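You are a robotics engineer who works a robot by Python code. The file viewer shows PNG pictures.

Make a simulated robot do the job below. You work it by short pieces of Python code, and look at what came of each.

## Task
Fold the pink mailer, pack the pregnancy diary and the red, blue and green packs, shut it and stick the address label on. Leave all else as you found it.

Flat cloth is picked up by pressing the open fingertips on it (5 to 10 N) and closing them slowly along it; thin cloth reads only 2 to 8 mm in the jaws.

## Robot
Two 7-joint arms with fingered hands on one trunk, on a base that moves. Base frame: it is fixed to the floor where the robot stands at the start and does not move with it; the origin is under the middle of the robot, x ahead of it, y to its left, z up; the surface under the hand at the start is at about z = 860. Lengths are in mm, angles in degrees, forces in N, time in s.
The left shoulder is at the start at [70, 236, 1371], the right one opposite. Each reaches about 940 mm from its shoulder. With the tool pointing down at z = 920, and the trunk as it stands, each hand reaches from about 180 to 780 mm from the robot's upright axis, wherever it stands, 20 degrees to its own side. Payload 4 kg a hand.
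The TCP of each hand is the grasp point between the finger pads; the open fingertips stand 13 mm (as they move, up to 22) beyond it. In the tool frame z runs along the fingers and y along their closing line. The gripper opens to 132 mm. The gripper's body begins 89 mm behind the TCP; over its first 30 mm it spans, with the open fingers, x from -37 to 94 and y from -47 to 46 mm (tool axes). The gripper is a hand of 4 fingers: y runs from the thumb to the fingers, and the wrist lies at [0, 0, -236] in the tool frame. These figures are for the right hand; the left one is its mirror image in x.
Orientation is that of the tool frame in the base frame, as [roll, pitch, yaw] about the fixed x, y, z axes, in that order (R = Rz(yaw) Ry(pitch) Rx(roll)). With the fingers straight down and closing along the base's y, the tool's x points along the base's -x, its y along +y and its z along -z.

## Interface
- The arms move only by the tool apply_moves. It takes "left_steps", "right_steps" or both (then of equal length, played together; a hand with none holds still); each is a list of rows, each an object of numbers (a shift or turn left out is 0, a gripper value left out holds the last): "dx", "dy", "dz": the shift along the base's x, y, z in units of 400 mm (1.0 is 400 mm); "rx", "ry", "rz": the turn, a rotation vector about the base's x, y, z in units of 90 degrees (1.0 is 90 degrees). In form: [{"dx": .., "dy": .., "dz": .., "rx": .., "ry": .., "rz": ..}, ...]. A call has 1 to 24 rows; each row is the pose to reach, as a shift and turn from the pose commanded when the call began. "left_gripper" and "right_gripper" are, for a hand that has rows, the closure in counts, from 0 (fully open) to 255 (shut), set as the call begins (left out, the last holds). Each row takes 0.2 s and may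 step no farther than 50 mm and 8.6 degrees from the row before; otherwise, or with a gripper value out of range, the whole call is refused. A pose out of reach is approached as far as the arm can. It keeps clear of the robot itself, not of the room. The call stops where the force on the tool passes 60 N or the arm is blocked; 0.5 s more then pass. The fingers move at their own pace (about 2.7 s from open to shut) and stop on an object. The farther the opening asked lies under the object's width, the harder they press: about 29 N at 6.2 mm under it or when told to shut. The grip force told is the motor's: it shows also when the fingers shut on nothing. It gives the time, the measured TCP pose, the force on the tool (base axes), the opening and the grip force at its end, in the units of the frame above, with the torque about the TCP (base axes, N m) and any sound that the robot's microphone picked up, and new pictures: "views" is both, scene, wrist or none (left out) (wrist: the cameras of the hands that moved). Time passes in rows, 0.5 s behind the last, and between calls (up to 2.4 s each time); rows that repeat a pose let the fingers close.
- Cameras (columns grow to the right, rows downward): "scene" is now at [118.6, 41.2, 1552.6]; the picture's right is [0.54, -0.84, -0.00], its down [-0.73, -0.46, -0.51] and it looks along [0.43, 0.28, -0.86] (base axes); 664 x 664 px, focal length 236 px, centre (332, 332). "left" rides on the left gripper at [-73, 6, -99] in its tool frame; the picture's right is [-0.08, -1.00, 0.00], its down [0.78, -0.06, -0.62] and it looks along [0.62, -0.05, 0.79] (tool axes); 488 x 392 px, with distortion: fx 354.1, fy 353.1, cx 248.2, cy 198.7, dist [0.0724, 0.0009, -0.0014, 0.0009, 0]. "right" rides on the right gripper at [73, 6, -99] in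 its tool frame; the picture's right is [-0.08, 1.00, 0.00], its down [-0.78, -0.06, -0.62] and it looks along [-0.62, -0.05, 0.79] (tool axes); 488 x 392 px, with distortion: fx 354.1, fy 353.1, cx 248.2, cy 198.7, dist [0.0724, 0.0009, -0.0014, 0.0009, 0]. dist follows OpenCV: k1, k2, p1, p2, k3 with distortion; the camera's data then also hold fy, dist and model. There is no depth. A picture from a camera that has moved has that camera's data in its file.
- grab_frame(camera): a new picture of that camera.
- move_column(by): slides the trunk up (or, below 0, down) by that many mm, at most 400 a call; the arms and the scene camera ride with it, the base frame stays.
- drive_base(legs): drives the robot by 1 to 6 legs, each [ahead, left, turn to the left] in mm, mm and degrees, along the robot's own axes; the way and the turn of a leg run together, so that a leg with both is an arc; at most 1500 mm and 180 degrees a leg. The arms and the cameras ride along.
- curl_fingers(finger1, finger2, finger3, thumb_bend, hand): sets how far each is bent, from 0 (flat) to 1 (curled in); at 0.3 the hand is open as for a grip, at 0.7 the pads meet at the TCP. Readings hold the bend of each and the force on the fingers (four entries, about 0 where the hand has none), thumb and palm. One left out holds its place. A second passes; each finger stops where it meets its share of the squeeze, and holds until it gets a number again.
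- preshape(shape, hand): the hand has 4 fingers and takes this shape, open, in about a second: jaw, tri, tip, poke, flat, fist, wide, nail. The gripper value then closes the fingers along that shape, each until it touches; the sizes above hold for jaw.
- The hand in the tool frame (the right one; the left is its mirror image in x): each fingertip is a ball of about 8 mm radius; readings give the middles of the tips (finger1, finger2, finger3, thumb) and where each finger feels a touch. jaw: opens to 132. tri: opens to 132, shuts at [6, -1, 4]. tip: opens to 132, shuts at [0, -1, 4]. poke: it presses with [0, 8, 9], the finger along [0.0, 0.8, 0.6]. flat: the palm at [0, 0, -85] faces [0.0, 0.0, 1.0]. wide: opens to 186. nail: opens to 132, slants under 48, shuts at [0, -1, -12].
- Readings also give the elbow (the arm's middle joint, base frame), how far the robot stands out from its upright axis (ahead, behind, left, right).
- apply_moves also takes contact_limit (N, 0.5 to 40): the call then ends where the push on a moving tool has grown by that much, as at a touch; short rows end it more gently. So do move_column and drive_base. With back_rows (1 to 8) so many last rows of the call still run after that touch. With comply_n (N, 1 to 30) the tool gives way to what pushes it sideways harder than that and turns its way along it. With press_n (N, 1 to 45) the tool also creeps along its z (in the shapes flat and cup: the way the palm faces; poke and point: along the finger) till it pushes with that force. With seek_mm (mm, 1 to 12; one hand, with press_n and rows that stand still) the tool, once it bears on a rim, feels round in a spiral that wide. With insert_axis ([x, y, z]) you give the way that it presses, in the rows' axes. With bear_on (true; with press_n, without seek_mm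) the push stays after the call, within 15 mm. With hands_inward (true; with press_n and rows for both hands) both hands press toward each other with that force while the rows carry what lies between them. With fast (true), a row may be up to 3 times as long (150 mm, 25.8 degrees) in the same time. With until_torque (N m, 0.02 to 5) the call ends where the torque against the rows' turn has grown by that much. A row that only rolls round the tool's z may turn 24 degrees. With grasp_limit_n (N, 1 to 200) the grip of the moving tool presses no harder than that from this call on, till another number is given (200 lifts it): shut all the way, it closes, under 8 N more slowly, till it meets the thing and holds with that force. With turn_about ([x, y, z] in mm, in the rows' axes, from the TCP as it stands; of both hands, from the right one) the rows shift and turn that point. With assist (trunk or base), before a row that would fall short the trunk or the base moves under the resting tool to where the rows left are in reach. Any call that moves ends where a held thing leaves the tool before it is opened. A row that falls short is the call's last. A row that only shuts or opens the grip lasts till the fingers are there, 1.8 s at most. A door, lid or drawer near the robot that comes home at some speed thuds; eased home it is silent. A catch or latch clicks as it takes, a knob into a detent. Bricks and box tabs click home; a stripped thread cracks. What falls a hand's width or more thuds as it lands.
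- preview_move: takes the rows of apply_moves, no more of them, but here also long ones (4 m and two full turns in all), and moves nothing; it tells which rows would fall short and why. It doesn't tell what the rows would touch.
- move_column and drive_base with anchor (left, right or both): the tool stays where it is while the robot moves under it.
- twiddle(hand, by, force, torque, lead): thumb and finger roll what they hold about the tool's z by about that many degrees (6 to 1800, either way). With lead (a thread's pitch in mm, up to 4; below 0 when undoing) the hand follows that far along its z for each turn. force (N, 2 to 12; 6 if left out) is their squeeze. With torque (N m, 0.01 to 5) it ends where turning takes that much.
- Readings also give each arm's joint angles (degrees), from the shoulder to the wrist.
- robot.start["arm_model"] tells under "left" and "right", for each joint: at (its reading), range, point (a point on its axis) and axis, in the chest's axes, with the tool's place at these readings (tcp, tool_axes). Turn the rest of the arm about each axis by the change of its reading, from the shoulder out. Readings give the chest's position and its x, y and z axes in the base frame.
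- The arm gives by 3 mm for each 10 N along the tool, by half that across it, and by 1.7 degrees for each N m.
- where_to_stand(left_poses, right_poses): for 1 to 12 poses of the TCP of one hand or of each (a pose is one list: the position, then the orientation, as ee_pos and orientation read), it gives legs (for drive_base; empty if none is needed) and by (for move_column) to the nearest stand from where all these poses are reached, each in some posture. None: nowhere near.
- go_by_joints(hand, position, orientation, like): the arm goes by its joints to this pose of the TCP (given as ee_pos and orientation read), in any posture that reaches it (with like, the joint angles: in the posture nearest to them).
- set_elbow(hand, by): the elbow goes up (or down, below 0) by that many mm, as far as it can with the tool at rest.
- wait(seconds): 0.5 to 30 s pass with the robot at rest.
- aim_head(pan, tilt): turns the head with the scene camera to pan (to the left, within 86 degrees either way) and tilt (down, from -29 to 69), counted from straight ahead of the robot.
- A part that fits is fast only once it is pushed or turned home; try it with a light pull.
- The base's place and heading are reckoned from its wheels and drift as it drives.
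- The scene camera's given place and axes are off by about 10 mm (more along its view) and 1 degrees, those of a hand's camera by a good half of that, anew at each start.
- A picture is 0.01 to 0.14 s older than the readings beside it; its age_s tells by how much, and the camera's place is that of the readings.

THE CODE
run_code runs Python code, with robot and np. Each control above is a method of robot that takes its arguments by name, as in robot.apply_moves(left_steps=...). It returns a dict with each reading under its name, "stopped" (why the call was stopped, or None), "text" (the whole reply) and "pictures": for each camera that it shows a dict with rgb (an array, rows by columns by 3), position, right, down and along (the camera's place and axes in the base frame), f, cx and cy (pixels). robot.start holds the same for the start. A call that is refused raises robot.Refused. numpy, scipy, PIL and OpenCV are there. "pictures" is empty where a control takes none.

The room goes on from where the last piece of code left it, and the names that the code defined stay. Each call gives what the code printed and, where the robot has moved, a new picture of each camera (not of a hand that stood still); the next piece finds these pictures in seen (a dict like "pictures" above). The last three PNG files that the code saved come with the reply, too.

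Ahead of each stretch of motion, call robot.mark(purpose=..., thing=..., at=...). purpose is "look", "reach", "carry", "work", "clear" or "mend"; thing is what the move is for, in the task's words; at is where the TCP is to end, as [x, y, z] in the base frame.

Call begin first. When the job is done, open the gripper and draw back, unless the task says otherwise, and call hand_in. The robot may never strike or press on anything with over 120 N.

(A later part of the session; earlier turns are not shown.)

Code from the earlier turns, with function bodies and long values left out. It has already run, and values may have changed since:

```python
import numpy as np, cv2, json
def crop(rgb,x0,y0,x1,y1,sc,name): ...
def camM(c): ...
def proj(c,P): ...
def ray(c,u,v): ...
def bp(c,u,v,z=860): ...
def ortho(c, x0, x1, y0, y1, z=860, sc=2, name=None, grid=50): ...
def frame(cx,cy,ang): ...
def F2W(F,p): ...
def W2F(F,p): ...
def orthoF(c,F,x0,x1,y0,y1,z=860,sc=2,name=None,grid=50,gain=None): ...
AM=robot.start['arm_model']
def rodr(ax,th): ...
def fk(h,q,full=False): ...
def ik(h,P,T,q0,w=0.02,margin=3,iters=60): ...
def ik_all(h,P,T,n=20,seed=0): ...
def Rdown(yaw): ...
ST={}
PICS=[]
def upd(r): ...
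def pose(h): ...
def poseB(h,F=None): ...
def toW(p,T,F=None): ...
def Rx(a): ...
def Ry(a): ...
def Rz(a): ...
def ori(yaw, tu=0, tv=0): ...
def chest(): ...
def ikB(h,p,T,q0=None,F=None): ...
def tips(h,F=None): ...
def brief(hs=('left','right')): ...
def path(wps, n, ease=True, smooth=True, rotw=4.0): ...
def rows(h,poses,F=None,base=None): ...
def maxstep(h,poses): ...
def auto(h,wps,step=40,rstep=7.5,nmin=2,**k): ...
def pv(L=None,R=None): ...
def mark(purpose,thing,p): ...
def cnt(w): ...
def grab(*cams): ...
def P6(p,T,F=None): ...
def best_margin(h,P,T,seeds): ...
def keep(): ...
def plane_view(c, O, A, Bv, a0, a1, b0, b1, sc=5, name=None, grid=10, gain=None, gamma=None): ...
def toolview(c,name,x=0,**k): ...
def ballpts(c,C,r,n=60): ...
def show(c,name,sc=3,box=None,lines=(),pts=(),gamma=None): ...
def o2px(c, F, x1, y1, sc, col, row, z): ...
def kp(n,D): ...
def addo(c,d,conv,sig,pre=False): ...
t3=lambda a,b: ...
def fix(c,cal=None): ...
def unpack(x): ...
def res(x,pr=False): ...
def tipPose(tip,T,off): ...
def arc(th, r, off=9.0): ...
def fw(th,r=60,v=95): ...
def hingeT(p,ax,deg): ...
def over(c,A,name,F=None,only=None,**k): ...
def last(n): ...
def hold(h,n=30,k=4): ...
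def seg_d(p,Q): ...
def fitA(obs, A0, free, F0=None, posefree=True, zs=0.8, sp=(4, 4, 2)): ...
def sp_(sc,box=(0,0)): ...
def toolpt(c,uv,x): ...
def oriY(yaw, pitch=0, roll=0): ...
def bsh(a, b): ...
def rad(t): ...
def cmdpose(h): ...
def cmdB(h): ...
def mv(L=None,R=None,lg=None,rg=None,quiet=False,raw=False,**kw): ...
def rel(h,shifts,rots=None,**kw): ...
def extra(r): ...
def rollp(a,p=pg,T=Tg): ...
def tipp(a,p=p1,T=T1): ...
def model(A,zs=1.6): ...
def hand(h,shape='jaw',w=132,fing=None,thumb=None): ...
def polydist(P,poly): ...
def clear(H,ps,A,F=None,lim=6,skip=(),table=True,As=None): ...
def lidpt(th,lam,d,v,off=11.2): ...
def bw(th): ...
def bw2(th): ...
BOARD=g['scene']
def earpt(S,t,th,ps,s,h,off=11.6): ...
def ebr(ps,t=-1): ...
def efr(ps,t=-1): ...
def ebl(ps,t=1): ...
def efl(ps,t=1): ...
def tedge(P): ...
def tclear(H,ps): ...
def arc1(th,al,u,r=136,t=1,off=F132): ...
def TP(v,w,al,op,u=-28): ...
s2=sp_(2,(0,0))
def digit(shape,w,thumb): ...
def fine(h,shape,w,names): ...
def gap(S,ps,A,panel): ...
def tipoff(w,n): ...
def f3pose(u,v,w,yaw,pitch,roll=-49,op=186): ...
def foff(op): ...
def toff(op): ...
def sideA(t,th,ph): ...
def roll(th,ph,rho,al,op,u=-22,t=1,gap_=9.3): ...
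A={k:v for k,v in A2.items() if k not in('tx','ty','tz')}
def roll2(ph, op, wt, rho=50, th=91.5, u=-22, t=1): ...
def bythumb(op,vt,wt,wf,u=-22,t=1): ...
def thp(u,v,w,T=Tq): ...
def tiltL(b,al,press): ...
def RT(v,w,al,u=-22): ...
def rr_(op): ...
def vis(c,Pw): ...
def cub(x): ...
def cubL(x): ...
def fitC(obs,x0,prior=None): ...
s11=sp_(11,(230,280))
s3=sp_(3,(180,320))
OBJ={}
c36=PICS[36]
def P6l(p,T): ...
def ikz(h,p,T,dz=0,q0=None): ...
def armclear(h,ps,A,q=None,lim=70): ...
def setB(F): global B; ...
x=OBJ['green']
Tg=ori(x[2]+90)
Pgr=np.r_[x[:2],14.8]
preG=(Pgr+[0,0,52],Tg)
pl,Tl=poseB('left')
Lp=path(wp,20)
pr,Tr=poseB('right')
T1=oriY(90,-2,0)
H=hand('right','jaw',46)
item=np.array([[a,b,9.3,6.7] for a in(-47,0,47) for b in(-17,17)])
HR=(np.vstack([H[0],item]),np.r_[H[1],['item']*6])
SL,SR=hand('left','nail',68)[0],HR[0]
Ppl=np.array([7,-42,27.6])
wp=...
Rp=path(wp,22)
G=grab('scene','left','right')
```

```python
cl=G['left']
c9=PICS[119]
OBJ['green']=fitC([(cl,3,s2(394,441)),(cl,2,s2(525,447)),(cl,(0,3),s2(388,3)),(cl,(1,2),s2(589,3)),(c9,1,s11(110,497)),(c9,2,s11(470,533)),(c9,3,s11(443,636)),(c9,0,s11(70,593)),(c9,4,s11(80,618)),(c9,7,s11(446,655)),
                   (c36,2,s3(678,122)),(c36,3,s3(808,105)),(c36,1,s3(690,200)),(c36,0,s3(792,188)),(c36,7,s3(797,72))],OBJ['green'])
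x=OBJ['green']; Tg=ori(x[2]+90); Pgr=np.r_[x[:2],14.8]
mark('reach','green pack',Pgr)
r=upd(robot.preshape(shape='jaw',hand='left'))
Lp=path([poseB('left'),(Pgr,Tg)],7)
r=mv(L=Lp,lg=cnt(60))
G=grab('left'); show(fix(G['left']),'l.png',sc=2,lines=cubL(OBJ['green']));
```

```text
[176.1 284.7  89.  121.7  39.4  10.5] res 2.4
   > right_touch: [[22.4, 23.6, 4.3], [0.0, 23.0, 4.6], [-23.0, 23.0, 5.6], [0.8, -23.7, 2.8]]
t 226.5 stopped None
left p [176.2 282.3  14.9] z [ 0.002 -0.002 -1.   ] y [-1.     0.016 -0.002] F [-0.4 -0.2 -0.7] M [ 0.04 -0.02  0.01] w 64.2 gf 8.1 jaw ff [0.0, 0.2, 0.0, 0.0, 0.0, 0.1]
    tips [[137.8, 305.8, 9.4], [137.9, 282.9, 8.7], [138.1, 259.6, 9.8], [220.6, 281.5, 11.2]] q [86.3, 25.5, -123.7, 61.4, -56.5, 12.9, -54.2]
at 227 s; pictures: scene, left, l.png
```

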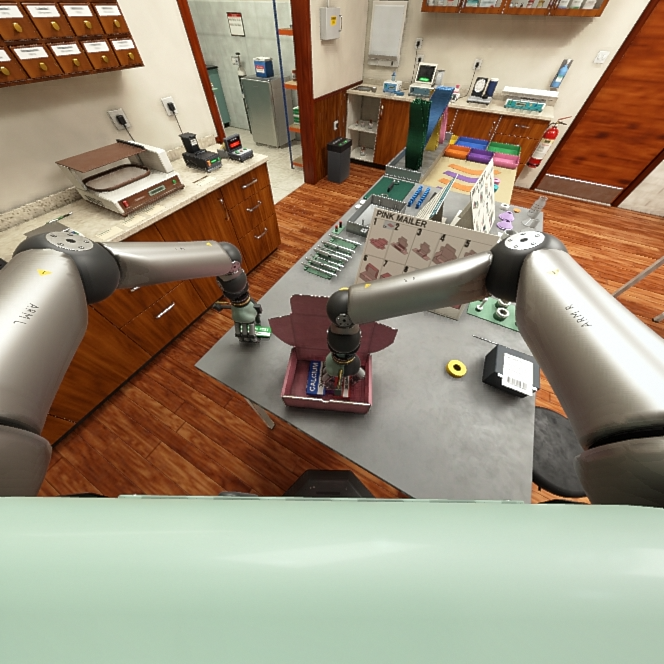

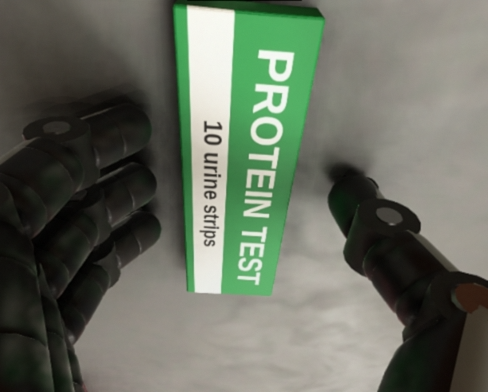

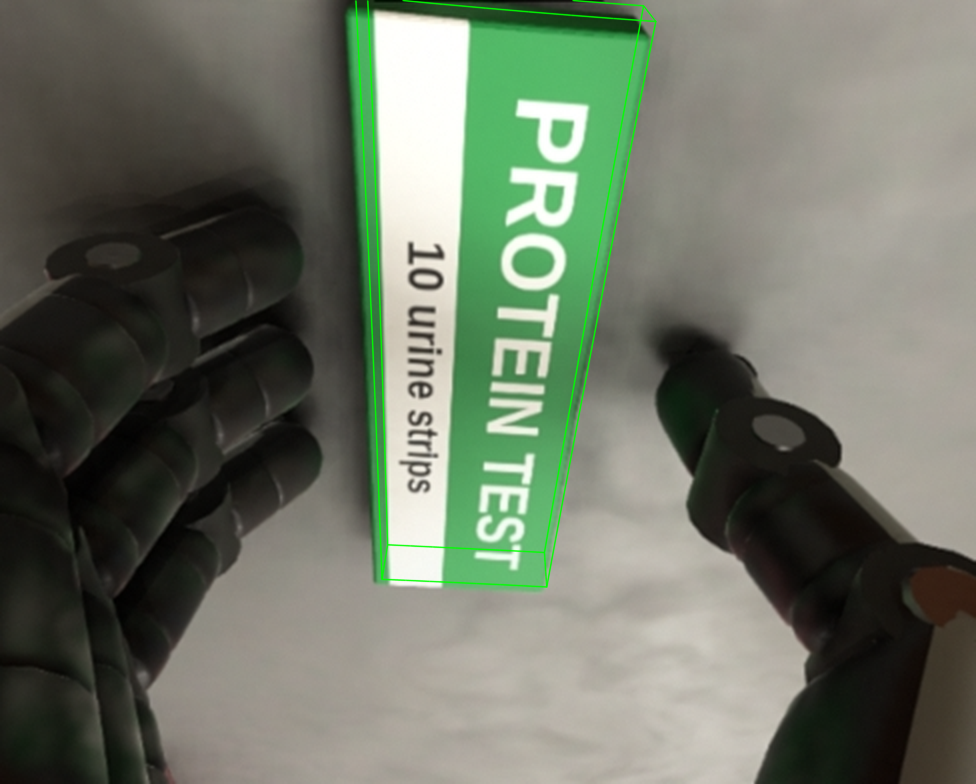

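```python
G=grab('scene','left','right')
show(G['scene'],'s.png',sc=2)
show(G['left'],'l.png',sc=2); show(G['right'],'r.png',sc=2)
```

```text
at 227 s; pictures: s.png, l.png, r.png
```

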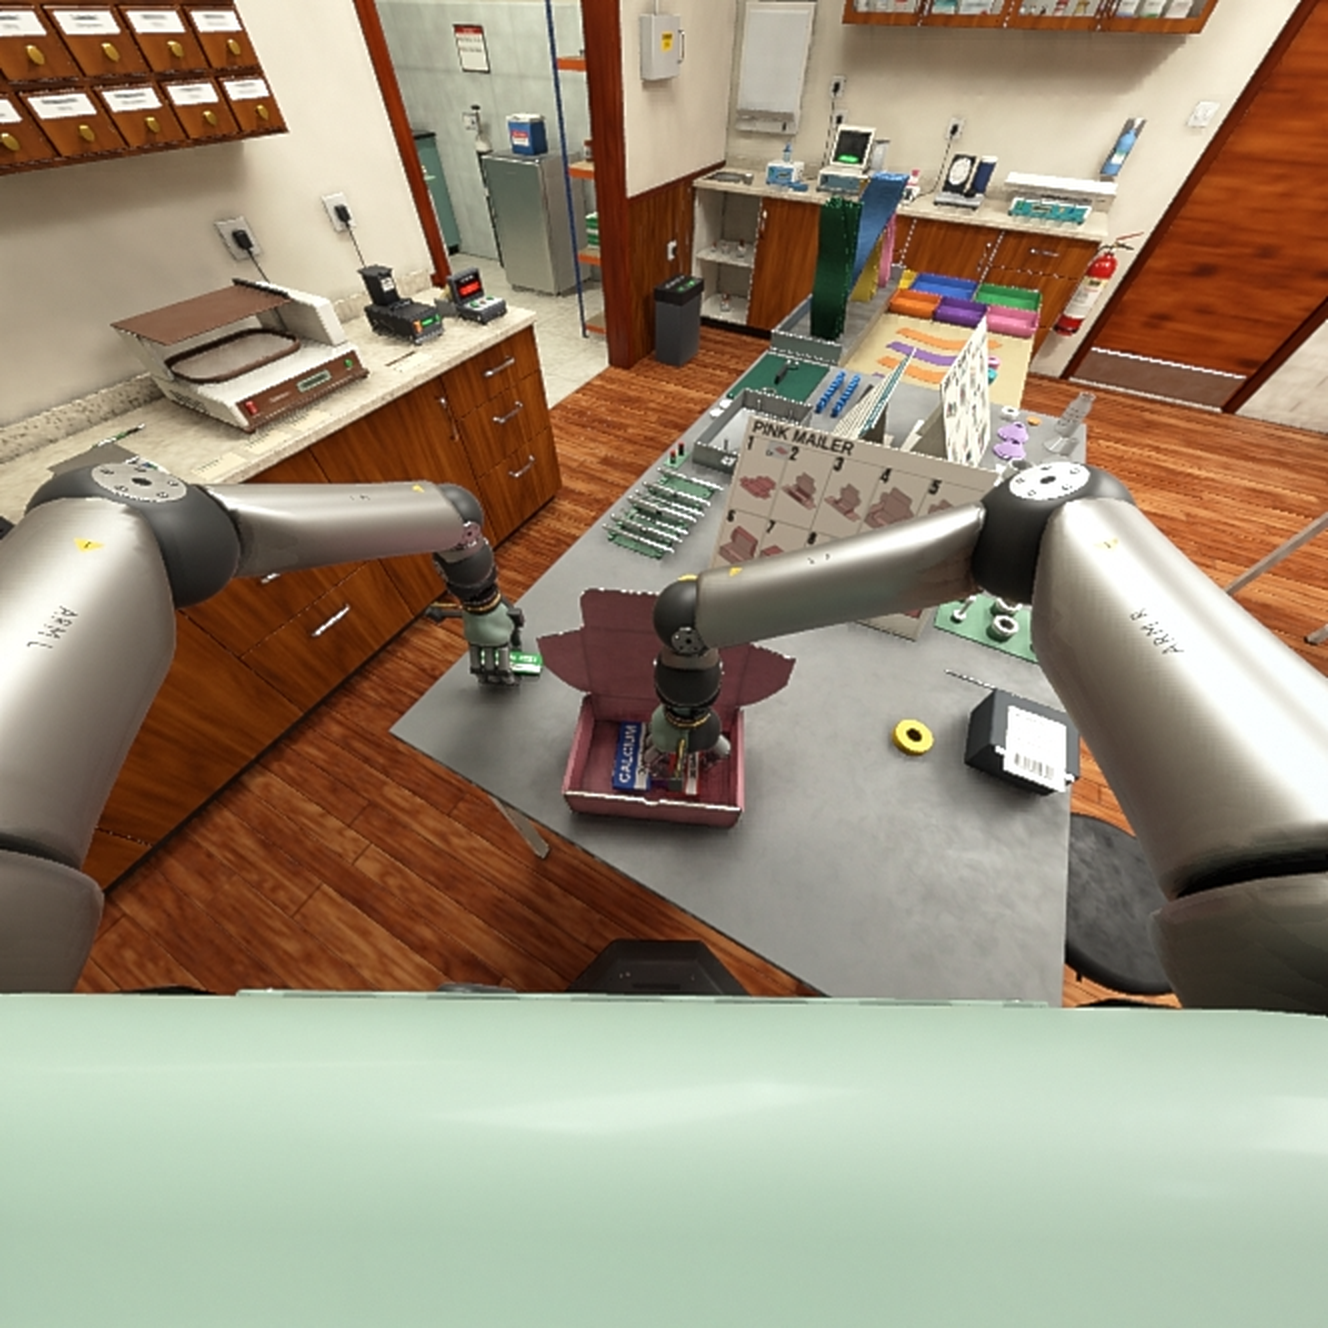

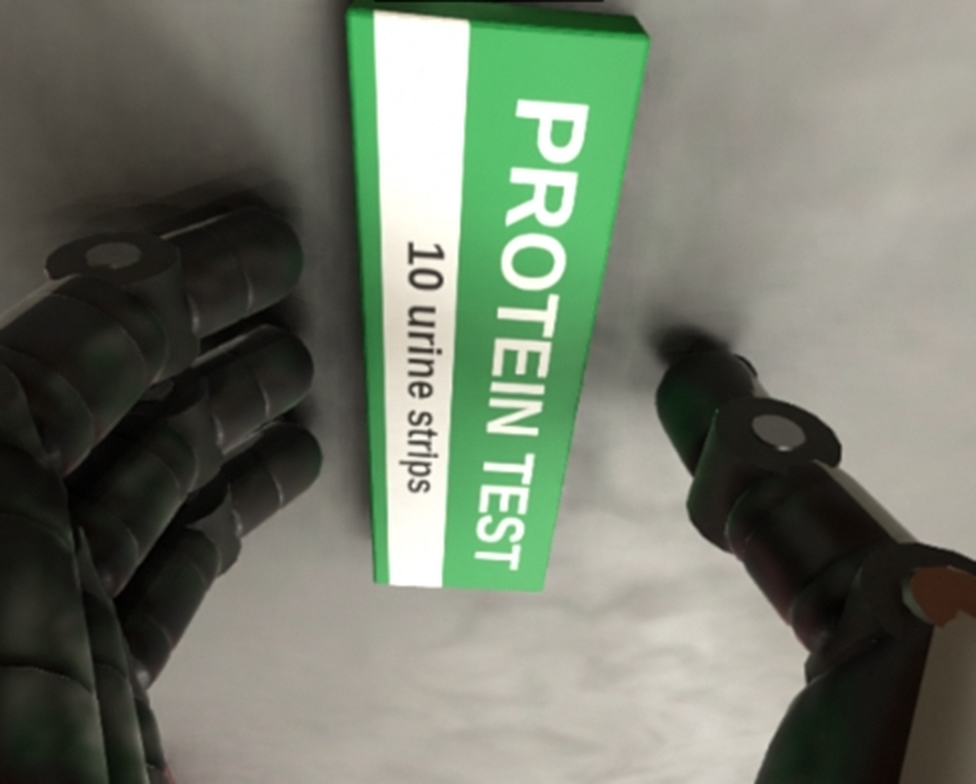

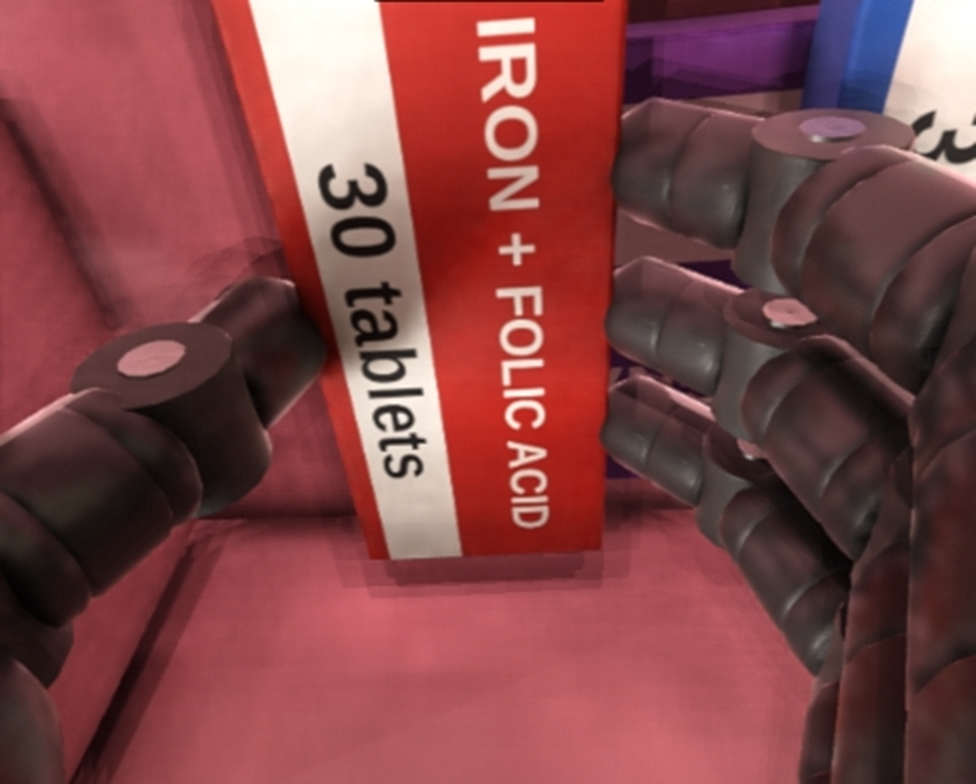

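```python
print(type(BOARD), getattr(BOARD,'shape',None) if not isinstance(BOARD,(dict,list,tuple)) else (BOARD.keys() if isinstance(BOARD,dict) else len(BOARD)))
import os,glob
print(sorted(glob.glob('*.png'))[:80])
brief()
print(len(PICS))
```

```text
<class 'dict'> dict_keys(['position', 'right', 'down', 'along', 'f', 'cx', 'cy', 'age_s', 'rgb', 'name'])
['a.png', 'b.png', 'c.png', 'l.png', 'r.png', 's.png']
t 226.5 stopped None
left p [176.2 282.3  14.9] z [ 0.002 -0.002 -1.   ] y [-1.     0.016 -0.002] F [-0.4 -0.2 -0.7] M [ 0.04 -0.02  0.01] w 64.2 gf 8.1 jaw ff [0.0, 0.2, 0.0, 0.0, 0.0, 0.1]
    tips [[137.8, 305.8, 9.4], [137.9, 282.9, 8.7], [138.1, 259.6, 9.8], [220.6, 281.5, 11.2]] q [86.3, 25.5, -123.7, 61.4, -56.5, 12.9, -54.2]
right p [  7.3 -39.8  27.5] z [ 0.003 -0.033 -0.999] y [ 0.006  0.999 -0.033] F [ 0.3 -0.1  2.6] M [ 0.05 -0.   -0.01] w 42.6 gf 14.7 jaw ff [5.3, 4.8, 4.8, 0.0, 15.2, 0.0]
    tips [[-15.5, -10.9, 21.9], [7.4, -10.9, 21.7], [30.2, -11.0, 22.5], [6.6, -70.9, 24.8]] q [85.8, 11.8, -116.4, 98.9, -65.5, -8.6, 91.0]
198
at 227 s; pictures: none, as the robot has not moved
```

```python
show(BOARD,'a.png',sc=2)
print(BOARD['name'],BOARD['rgb'].shape)
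```

```text
scene (664, 664, 3)
at 227 s; pictures: a.png
```

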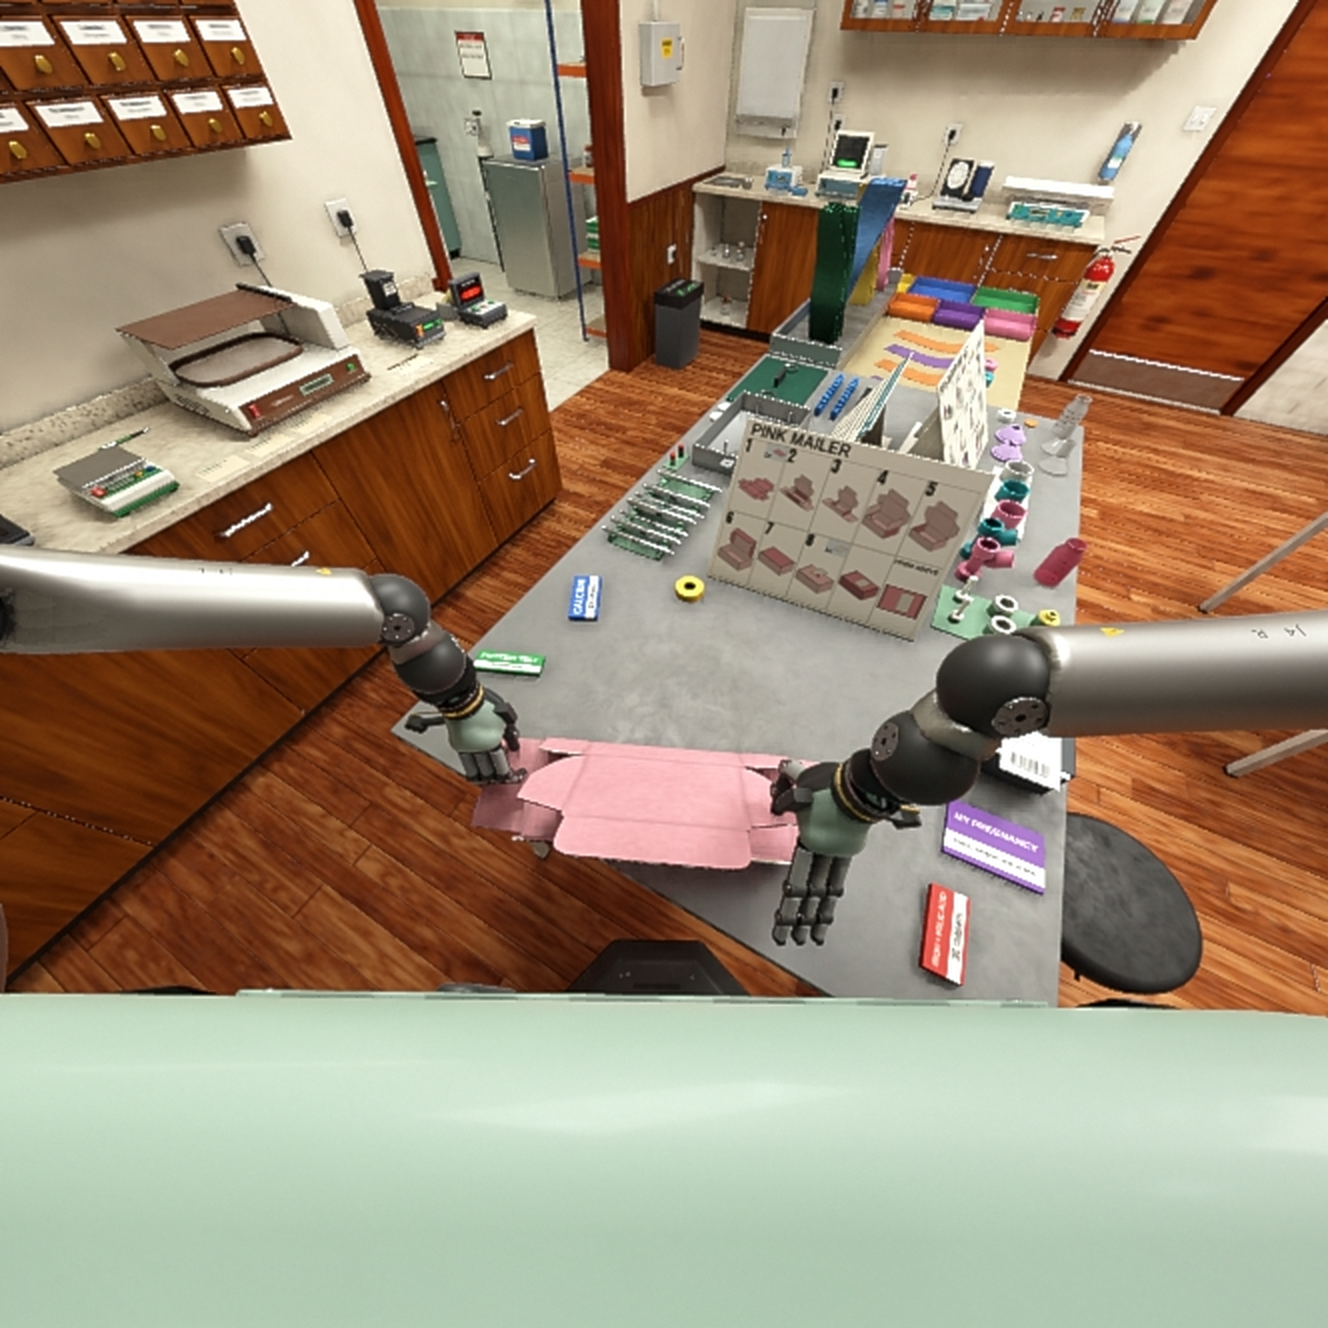

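```python
pl,Tl=cmdB('left'); pr,Tr=cmdB('right')
mark('reach','green pack',pl)
L=[(pl+[0,0,-0.8*min(1,(i+1)/3)],Tl) for i in range(5)]
R=[(pr,Tr)]*5
r=mv(L=L,R=R,lg=255,rg=cnt(58),grasp_limit_n=15)
print(r['text'][:300])
```

```text
> left_mean force: [0.27, 0.16, 0.41]
   > left_touch: [[-22.3, 20.8, 4.6], [0.1, 21.1, 5.4], [23.0, 21.3, 5.2], [0.1, -19.3, 3.5]]
   > right_mean force: [-0.02, -0.05, 0.45]
   > right_touch: [[25.0, 38.0, 15.4], -, -, -]
t 229.3 stopped None
left p [177.5 283.3  14. ] z [ 0.002 -0.004 -1.   ] y [-1.     0.016 -0.002] F [-0.5  1.  -1.1] M [-0.01  0.02  0.  ] w 37.3 gf 14.6 jaw ff [4.0, 4.6, 4.0, 0.1, 12.6, 0.1]
    tips [[150.9, 306.6, 9.1], [149.9, 282.5, 8.7], [150.3, 260.6, 9.0], [203.2, 282.7, 10.9]] q [86.3, 25.4, -123.8, 60.8, -56.5, 13.2, -54.4]
right p [  6.5 -40.6  26.5] z [ 0.005 -0.035 -0.999] y [ 0.008  0.999 -0.035] F [-0.4  0.6  0.7] M [0.06 0.01 0.01] w 57.6 gf 0.1 jaw ff [0.7, 0.0, 0.1, 0.1, 0.0, 0.0]
    tips [[-16.4, -4.1, 19.6], [6.0, -5.2, 20.4], [30.4, -5.0, 20.3], [6.7, -79.9, 24.2]] q [85.7, 11.9, -116.5, 98.9, -65.4, -8.7, 90.9]
t: 229.3
left_ee_pos: [253.7, 682.8, 875.0]
left_orientation: [-179.9, -0.2, -53.7]
left_ft_force: [-1.0, 0.5, -1.1]
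left_mean force: [0.27, 0.16, 0.41]
left_moment: [-0.02, 0.01, 0.0]
left_grip_width: 37.3
left_grip_force: 14.6
left_shape: jaw
left_bend: [0.59, 0.59, 0.59, 0.59]
left_finger forces:
at 229 s; pictures: scene, right, left
```

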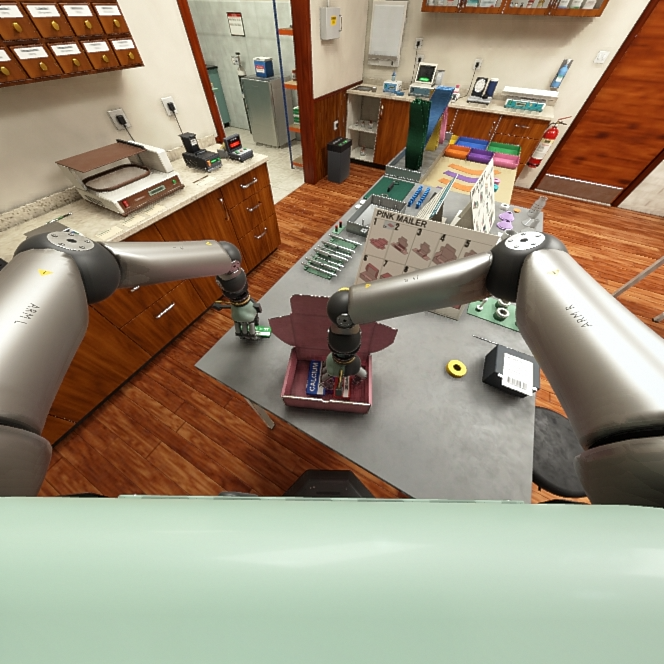

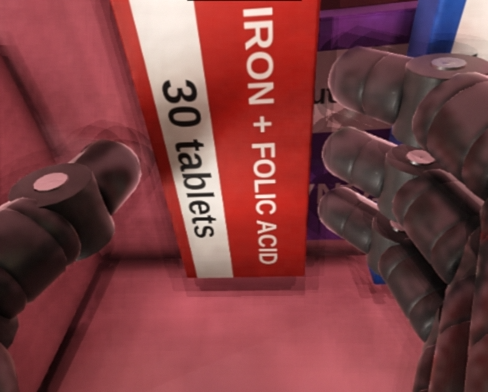

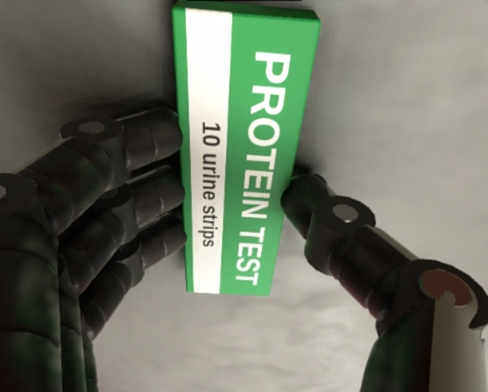

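```python
HL=np.array([76.5,0,76.6])
def lidax(psi):
    a=np.radians(psi); return np.array([-np.sin(a),0,np.cos(a)]),np.array([-np.cos(a),0,-np.sin(a)])
def flapPose(h,psi,phi,tau=25,lean=0,s0=112,d0=36,back=0,phiH=None):
    sg=1 if h=='left' else -1; s,n=lidax(psi); o=np.array([0,sg,0.])
    def em(ph):
        a=np.radians(ph); return np.cos(a)*o+np.sin(a)*n, -np.sin(a)*o+np.cos(a)*n
    e,m=em(phi); P=HL+sg*np.array([0,111,0])+s0*s+d0*e+0.8*m
    e,m=em(phi if phiH is None else phiH)
    t=np.radians(tau); z=-np.cos(t)*s-np.sin(t)*e; y=m
    l=np.radians(lean); z,y=np.cos(l)*z+np.sin(l)*y, np.cos(l)*y-np.sin(l)*z
    T=np.c_[np.cross(y,z),y,z]
    return P-T@np.array([0,-1,4.5])-back*z,T
print(digit('jaw',2,False).round(1),digit('jaw',2,True).round(1))
print(robot.start['arm_model']['right'] if False else [j['range'] for j in robot.start['arm_model']['right']['joints']] if 'joints' in robot.start['arm_model']['right'] else robot.start['arm_model']['right'].keys())
for h in('right','left'):
    q=None
    for psi,phi,tau,lean in[(-4,-3,25,0),(-4,30,25,0),(-4,65,25,5),(-4,100,25,10),(15,97,20,15),(30,95,15,20),(45,93,10,20),(57,92,8,20)]:
        p,T=flapPose(h,psi,phi,tau,lean); q,e1,e2=ikB(h,p,T,q)
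        print(h,psi,phi,p.round(),T[:,2].round(2),np.round(q),round(e1,1),round(e2,1))
```

```text
[[ 30.  -90. ]
 [ 42.4 -37.3]
 [ 23.9 -11.1]
 [  9.    5. ]] [[ 28.  -89. ]
 [ 42.4 -41.1]
 [ 25.7 -13.1]
 [ 10.9   4. ]]
dict_keys(['at', 'range', 'point', 'axis', 'slides', 'tcp', 'tool_axes'])
right -4 -3 [  85. -149.  192.] [-0.09  0.42 -0.9 ] [ 109.   46. -124.  106.  -46.   23.  -25.] 0.0 0.0
right -4 30 [  64. -143.  194.] [ 0.15  0.37 -0.92] [ 109.   51. -120.  122.  -48.    0.   13.] 0.0 0.0
right -4 65 [  50. -126.  195.] [ 0.28  0.26 -0.92] [ 108.   45. -117.  129.  -54.  -14.   58.] 0.0 0.0
right -4 100 [  47. -103.  195.] [ 0.38  0.1  -0.92] [ 108.   30. -115.  130.  -66.  -21.  108.] 0.1 0.1
right 15 97 [  10. -106.  179.] [ 0.58  0.22 -0.78] [  86.   36. -103.  141.  -81.  -52.  111.] 4.4 0.6
right 30 95 [ -14. -108.  159.] [ 0.69  0.32 -0.65] [ 100.    3. -144.  141.  -81.  -78.  155.] 15.7 0.8
right 45 93 [ -32. -109.  133.] [ 0.78  0.33 -0.53] [  79.   26. -132.  140.  -69. -100.  111.] 0.0 0.0
right 57 92 [ -41. -110.  109.] [ 0.86  0.34 -0.39] [  77.   17. -144.  133.  -55. -112.  106.] 2.6 1.6
left -4 -3 [ 85. 149. 192.] [-0.09 -0.42 -0.9 ] [  98.   43. -107.   96.  -61.   24.  -40.] 0.0 0.0
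left -4 30 [ 64. 143. 194.] [ 0.15 -0.37 -0.92] [  95.   52. -102.  114.  -59.    3.   -0.] 0.0 0.0
left -4 65 [ 50. 126. 195.] [ 0.28 -0.26 -0.92] [  94.   49. -100.  124.  -63.  -12.   43.] 0.0 0.0
left -4 100 [ 47. 103. 195.] [ 0.38 -0.1  -0.92] [  95.   37. -100.  126.  -74.  -23.   91.] 0.1 0.0
left 15 97 [ 10. 106. 179.] [ 0.58 -0.22 -0.78] [  86.   48. -104.  140.  -59.  -49.   78.] 0.0 0.0
left 30 95 [-14. 108. 159.] [ 0.69 -0.32 -0.65] [  90.   54. -144.  141.   24.  -54.    7.] 9.4 0.9
left 45 93 [-32. 109. 133.] [ 0.78 -0.33 -0.53] [  64.   51. -142.  139.   68.  -45.  -40.] 0.0 0.0
left 57 92 [-41. 110. 109.] [ 0.86 -0.34 -0.39] [  51.   48. -139.  130.   81.  -31.  -52.] 0.0 0.0
at 229 s; pictures: none, as the robot has not moved
```

```python
def ikB2(h,p,T,q0,dz=0):
    P,TW=toW(p,T,None); c,C=chest(); c=c+[0,0,dz]
    return ik(h,C.T@(P-c),C.T@TW,q0)
print(AM['right']['range'])
seq=[(-4,-3,25,0),(-4,30,25,0),(-4,65,25,5),(-4,100,25,10),(15,97,20,15),(30,95,15,20),(45,93,10,20),(57,92,8,20)]
for dz in(100,150,200):
  for h in('right','left'):
    q=ST[h+'_joint angles']
    for psi,phi,tau,lean in seq:
        p,T=flapPose(h,psi,phi,tau,lean); q,e1,e2=ikB2(h,p,T,q,dz)
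        if psi>0 or phi<0 or phi>90: print(dz,h,psi,phi,np.round(q),round(e1,1),round(e2,1))
for z in(900,1100,1300):
    r=robot.where_to_stand(right_poses=[P6([50,-200,z],oriY(180))]); print(z,{k:v for k,v in r.items() if k in('legs','by')},r['text'][:200])
```

```text
[[-66.0, 170.0], [-23.0, 147.0], [-147.0, 147.0], [2.0, 144.0], [-84.0, 84.0], [-115.0, 115.0], [-172.0, 172.0]]
100 right -4 -3 [ 100.   41. -131.  100.  -35.   18.  -28.] 0.0 0.0
100 right -4 100 [  92.   30. -118.  122.  -60.  -34.   99.] 0.0 0.0
100 right 15 97 [  87.   35. -130.  131.  -33.  -63.   78.] 0.1 0.1
100 right 30 95 [  65.   39. -144.  129.   67.  -59.  -19.] 0.0 0.0
100 right 45 93 [  43.   40. -132.  120.   81.  -44.  -44.] 0.0 0.0
100 right 57 92 [  27.   39. -120.  110.   81.  -28.  -50.] 0.1 0.0
100 left -4 -3 [  88.   40. -110.   90.  -53.   19.  -45.] 0.3 0.0
100 left -4 100 [  78.   37. -100.  118.  -66.  -36.   78.] 0.1 0.0
100 left 15 97 [  68.   52. -109.  130.  -23.  -56.   39.] 0.2 0.0
100 left 30 95 [  58.   55. -124.  128.   34.  -47.  -12.] 0.1 0.0
100 left 45 93 [  46.   50. -128.  121.   59.  -36.  -33.] 0.1 0.0
100 left 57 92 [  38.   44. -129.  110.   72.  -25.  -40.] 0.0 0.0
150 right -4 -3 [  95.   38. -135.   95.  -29.   17.  -29.] 0.0 0.0
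150 right -4 100 [  84.   30. -117.  116.  -55.  -39.   91.] 0.1 0.0
150 right 15 97 [  83.   33. -139.  125.  -10.  -64.   60.] 0.0 0.0
150 right 30 95 [  61.   36. -144.  120.   63.  -56.  -12.] 0.0 0.0
150 right 45 93 [  45.   34. -139.  110.   81.  -45.  -32.] 0.0 0.0
150 right 57 92 [  28.   34. -124.   98.   81.  -29.  -40.] 0.0 0.0
150 left -4 -3 [  83.   38. -112.   84.  -49.   18.  -48.] 0.2 0.0
150 left -4 100 [ 69.  38. -98. 113. -60. -41.  69.] 0.0 0.0
150 left 15 97 [  62.   50. -113.  123.   -6.  -54.   25.] 0.0 0.0
150 left 30 95 [  55.   50. -127.  120.   38.  -43.  -11.] 0.2 0.0
150 left 45 93 [  45.   45. -130.  111.   60.  -34.  -27.] 0.0 0.0
150 left 57 92 [  36.   39. -131.   98.   73.  -25.  -33.] 0.0 0.0
200 right -4 -3 [  90.   34. -138.   89.  -22.   17.  -29.] 0.1 0.0
200 right -4 100 [  75.   31. -116.  110.  -49.  -43.   81.] 0.0 0.0
200 right 15 97 [  77.   30. -142.  117.    5.  -62.   50.] 0.0 0.0
200 right 30 95 [  57.   33. -144.  110.   59.  -53.   -5.] 0.0 0.0
200 right 45 93 [  44.   28. -144.   98.   79.  -46.  -21.] 0.1 0.0
200 right 57 92 [  27.   29. -129.   84.   80.  -31.  -30.] 0.2 0.0
200 left -4 -3 [  77.   35. -114.   78.  -45.   18.  -50.] 0.1 0.0
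200 left -4 100 [ 60.  38. -96. 107. -51. -44.  57.] 0.0 0.0
200 left 15 97 [  55.   47. -114.  115.    4.  -51.   16.] 0.0 0.0
200 left 30 95 [  49.   46. -126.  110.   39.  -39.   -9.] 0.0 0.0
200 left 45 93 [  40.   41. -129.  100.   59.  -31.  -21.] 0.0 0.0
200 left 57 92 [  32.   34. -129.   86.   71.  -23.  -25.] 0.0 0.0
900 {'legs': None, 'by': None} legs: None
by: None
1100 {'legs': None, 'by': None} legs: None
by: None
1300 {'legs': None, 'by': None} legs: None
by: None
at 229 s; pictures: scene
```

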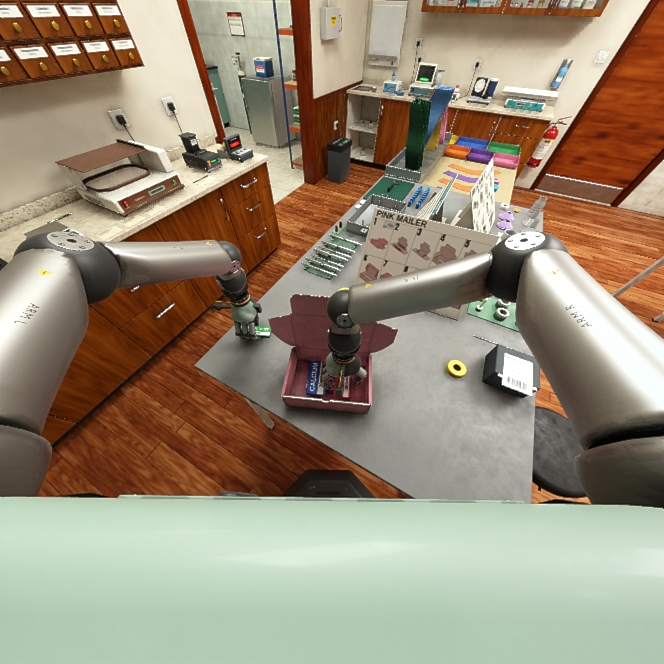

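```python
for z in(400,500,600,700,800):
    r=robot.where_to_stand(right_poses=[P6([50,-200,z],oriY(180))]); print(z,r['text'][:200].replace('\n',' '))
r=robot.where_to_stand(right_poses=[P6(*flapPose('right',*s)) for s in seq],left_poses=[P6(*flapPose('left',*s)) for s in seq]); print(r['text'])
print([k for k in ST.keys()])
print(ST['chest position'], robot.start.get('chest position'))
print(robot.start['text'][:1500])
```

```text
400 legs: [] by: 0.0
500 legs: [] by: 0.0
600 legs: [] by: 0.0
700 legs: [[75.0, -75.0, 0.0]] by: 0.0
800 legs: None by: None
legs: [[0.0, -75.0, 0.0]]
by: 0.0
['stopped', 't', 'left_ee_pos', 'left_orientation', 'left_ft_force', 'left_moment', 'left_grip_width', 'left_grip_force', 'left_shape', 'left_bend', 'left_finger forces', 'left_fingertips', 'left_joint angles', 'left_elbow', 'right_ee_pos', 'right_orientation', 'right_ft_force', 'right_moment', 'right_grip_width', 'right_grip_force', 'right_shape', 'right_bend', 'right_finger forces', 'right_fingertips', 'right_joint angles', 'right_elbow', 'trunk travel left (down, up)', 'robot x, y, heading', 'stands out', 'chest position', 'chest axes', 'head pan, tilt', "right joints allow a turn about the tool's z of", "left joints allow a turn about the tool's z of", 'left_mean force', 'right_mean force', 'right_still pressing with', 'right_touch', 'left_touch', 'left_still pressing with', 'stopped in row 4 (left hand)', 'heard']
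[-36.7, 65.4, 1371.6] [4.8, 0.3, 1371.8]
t: 0.0
left_ee_pos: [410.6, 259.0, 1144.7]
left_orientation: [180.0, 0.0, 179.9]
left_ft_force: [-0.4, 0.3, 0.0]
left_moment: [-0.01, 0.03, -0.02]
left_grip_width: 131.8
left_grip_force: 0.0
left_shape: jaw
left_bend: [0.3, 0.3, 0.3, 0.3]
left_finger forces: [0.0, 0.0, 0.0, 0.1, 0.1, 0.1]
left_fingertips: [[-23.1, 73.6, 4.7], [-0.1, 75.1, 4.9], [23.6, 73.6, 4.8], [0.1, -76.0, 4.1]]
left_joint angles: [-31.0, 138.4, 32.6, 132.2, -55.2, 22.9, -103.8]
left_elbow: [233.7, 453.0, 1589.9]
right_ee_pos: [464.9, -137.9, 1117.7]
right_orientation: [179.9, -0.2, -180.0]
right_ft_force: [0.6, 0.6, -0.7]
right_moment: [0.02, 0.01, 0.05]
right_grip_width: 131.9
right_grip_force: 0.0
right_shape: jaw
right_bend: [0.3, 0.3, 0.3, 0.3]
right_finger forces: [0.0, 0.1, 0.0, 0.1, 0.0, 0.0]
right_fingertips: [[22.9, 74.1, 4.8], [0.2, 74.5, 5.3], [-23.3, 74.0, 4.6], [0.5, -75.3, 3.7]]
right_joint angles: [107.1, 34.2, -99.9, 115.6, -83.7, 12.5, 80.9]
right_elbow: [362.2, -403.7, 1454.9]
trunk travel left (down, up): [-850.0, 90.0]
robot x, y, heading: [-2.5, 3.9, -0.1]
stands out: [511.0, 288.0, 535.0, 474.0]
chest position: [4.8, 0.3, 1371.8]
chest axes: [[1.0, 0.0, -0.0033], [0.0, 1.0, -0.0004], [0.0033, 0.0004, 1.0]]
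head pan, tilt: [32.5, 59.2]
at 229 s; pictures: scene
```

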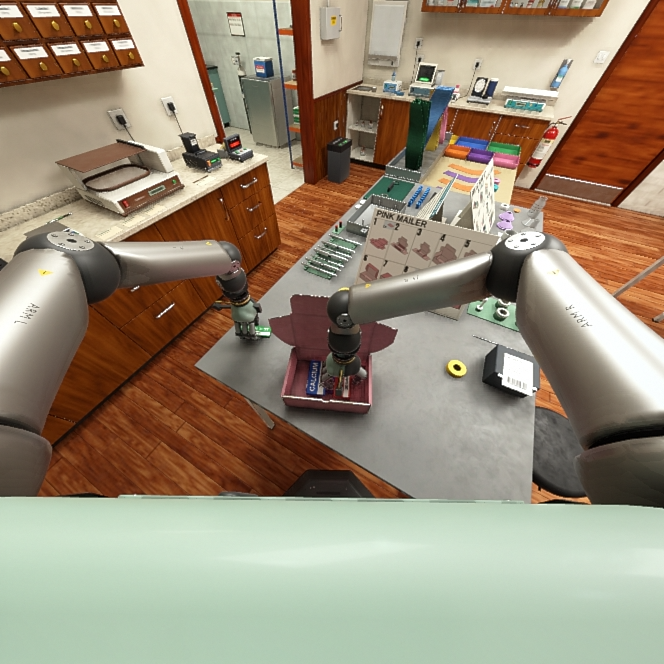

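```python
print(ST['trunk travel left (down, up)'])
pl,_=poseB('left')
mark('carry','green pack',pl+[0,0,85])
r=upd(robot.move_column(by=85)); extra(r); brief()
print(ST['trunk travel left (down, up)'],ST['chest position'])
G=grab('scene','left','right')
over(G['scene'],A,'s.png',sc=4,box=(230,260,430,440))
over(G['right'],A,'r.png',sc=2); show(G['left'],'l.png',sc=2)
```

```text
[-849.0, 91.0]
   > left_touch: [[-22.9, 21.1, 4.4], [-0.7, 21.0, 4.5], [23.1, 21.9, 5.2], [0.2, -18.7, 3.3]]
t 230.9 stopped None
left p [178.4 284.1  99. ] z [ 0.002 -0.004 -1.   ] y [-1.     0.016 -0.002] F [ 0.5  0.9 -0.2] M [ 0.01 -0.03 -0.01] w 37.3 gf 15.2 jaw ff [3.9, 4.7, 4.0, 0.0, 12.6, 0.1]
    tips [[151.8, 307.4, 94.1], [150.8, 283.3, 93.7], [151.2, 261.4, 94.0], [204.1, 283.5, 95.9]] q [87.0, 25.5, -124.4, 61.6, -56.3, 13.5, -53.9]
right p [  8.4 -40.2 110. ] z [ 0.003 -0.035 -0.999] y [ 0.008  0.999 -0.035] F [0.7 0.8 0.3] M [-0.01  0.04 -0.03] w 57.8 gf 0.0 jaw ff [0.0, 0.1, 0.1, 0.1, 0.0, 0.1]
    tips [[-14.5, -3.6, 103.1], [7.9, -4.8, 103.9], [32.3, -4.6, 103.7], [8.6, -79.4, 107.7]] q [85.9, 12.0, -116.2, 99.3, -65.8, -8.6, 91.2]
[-934.0, 6.0] [-36.5, 66.3, 1453.3]
at 231 s; pictures: scene, right, left, s.png, r.png, l.png
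```

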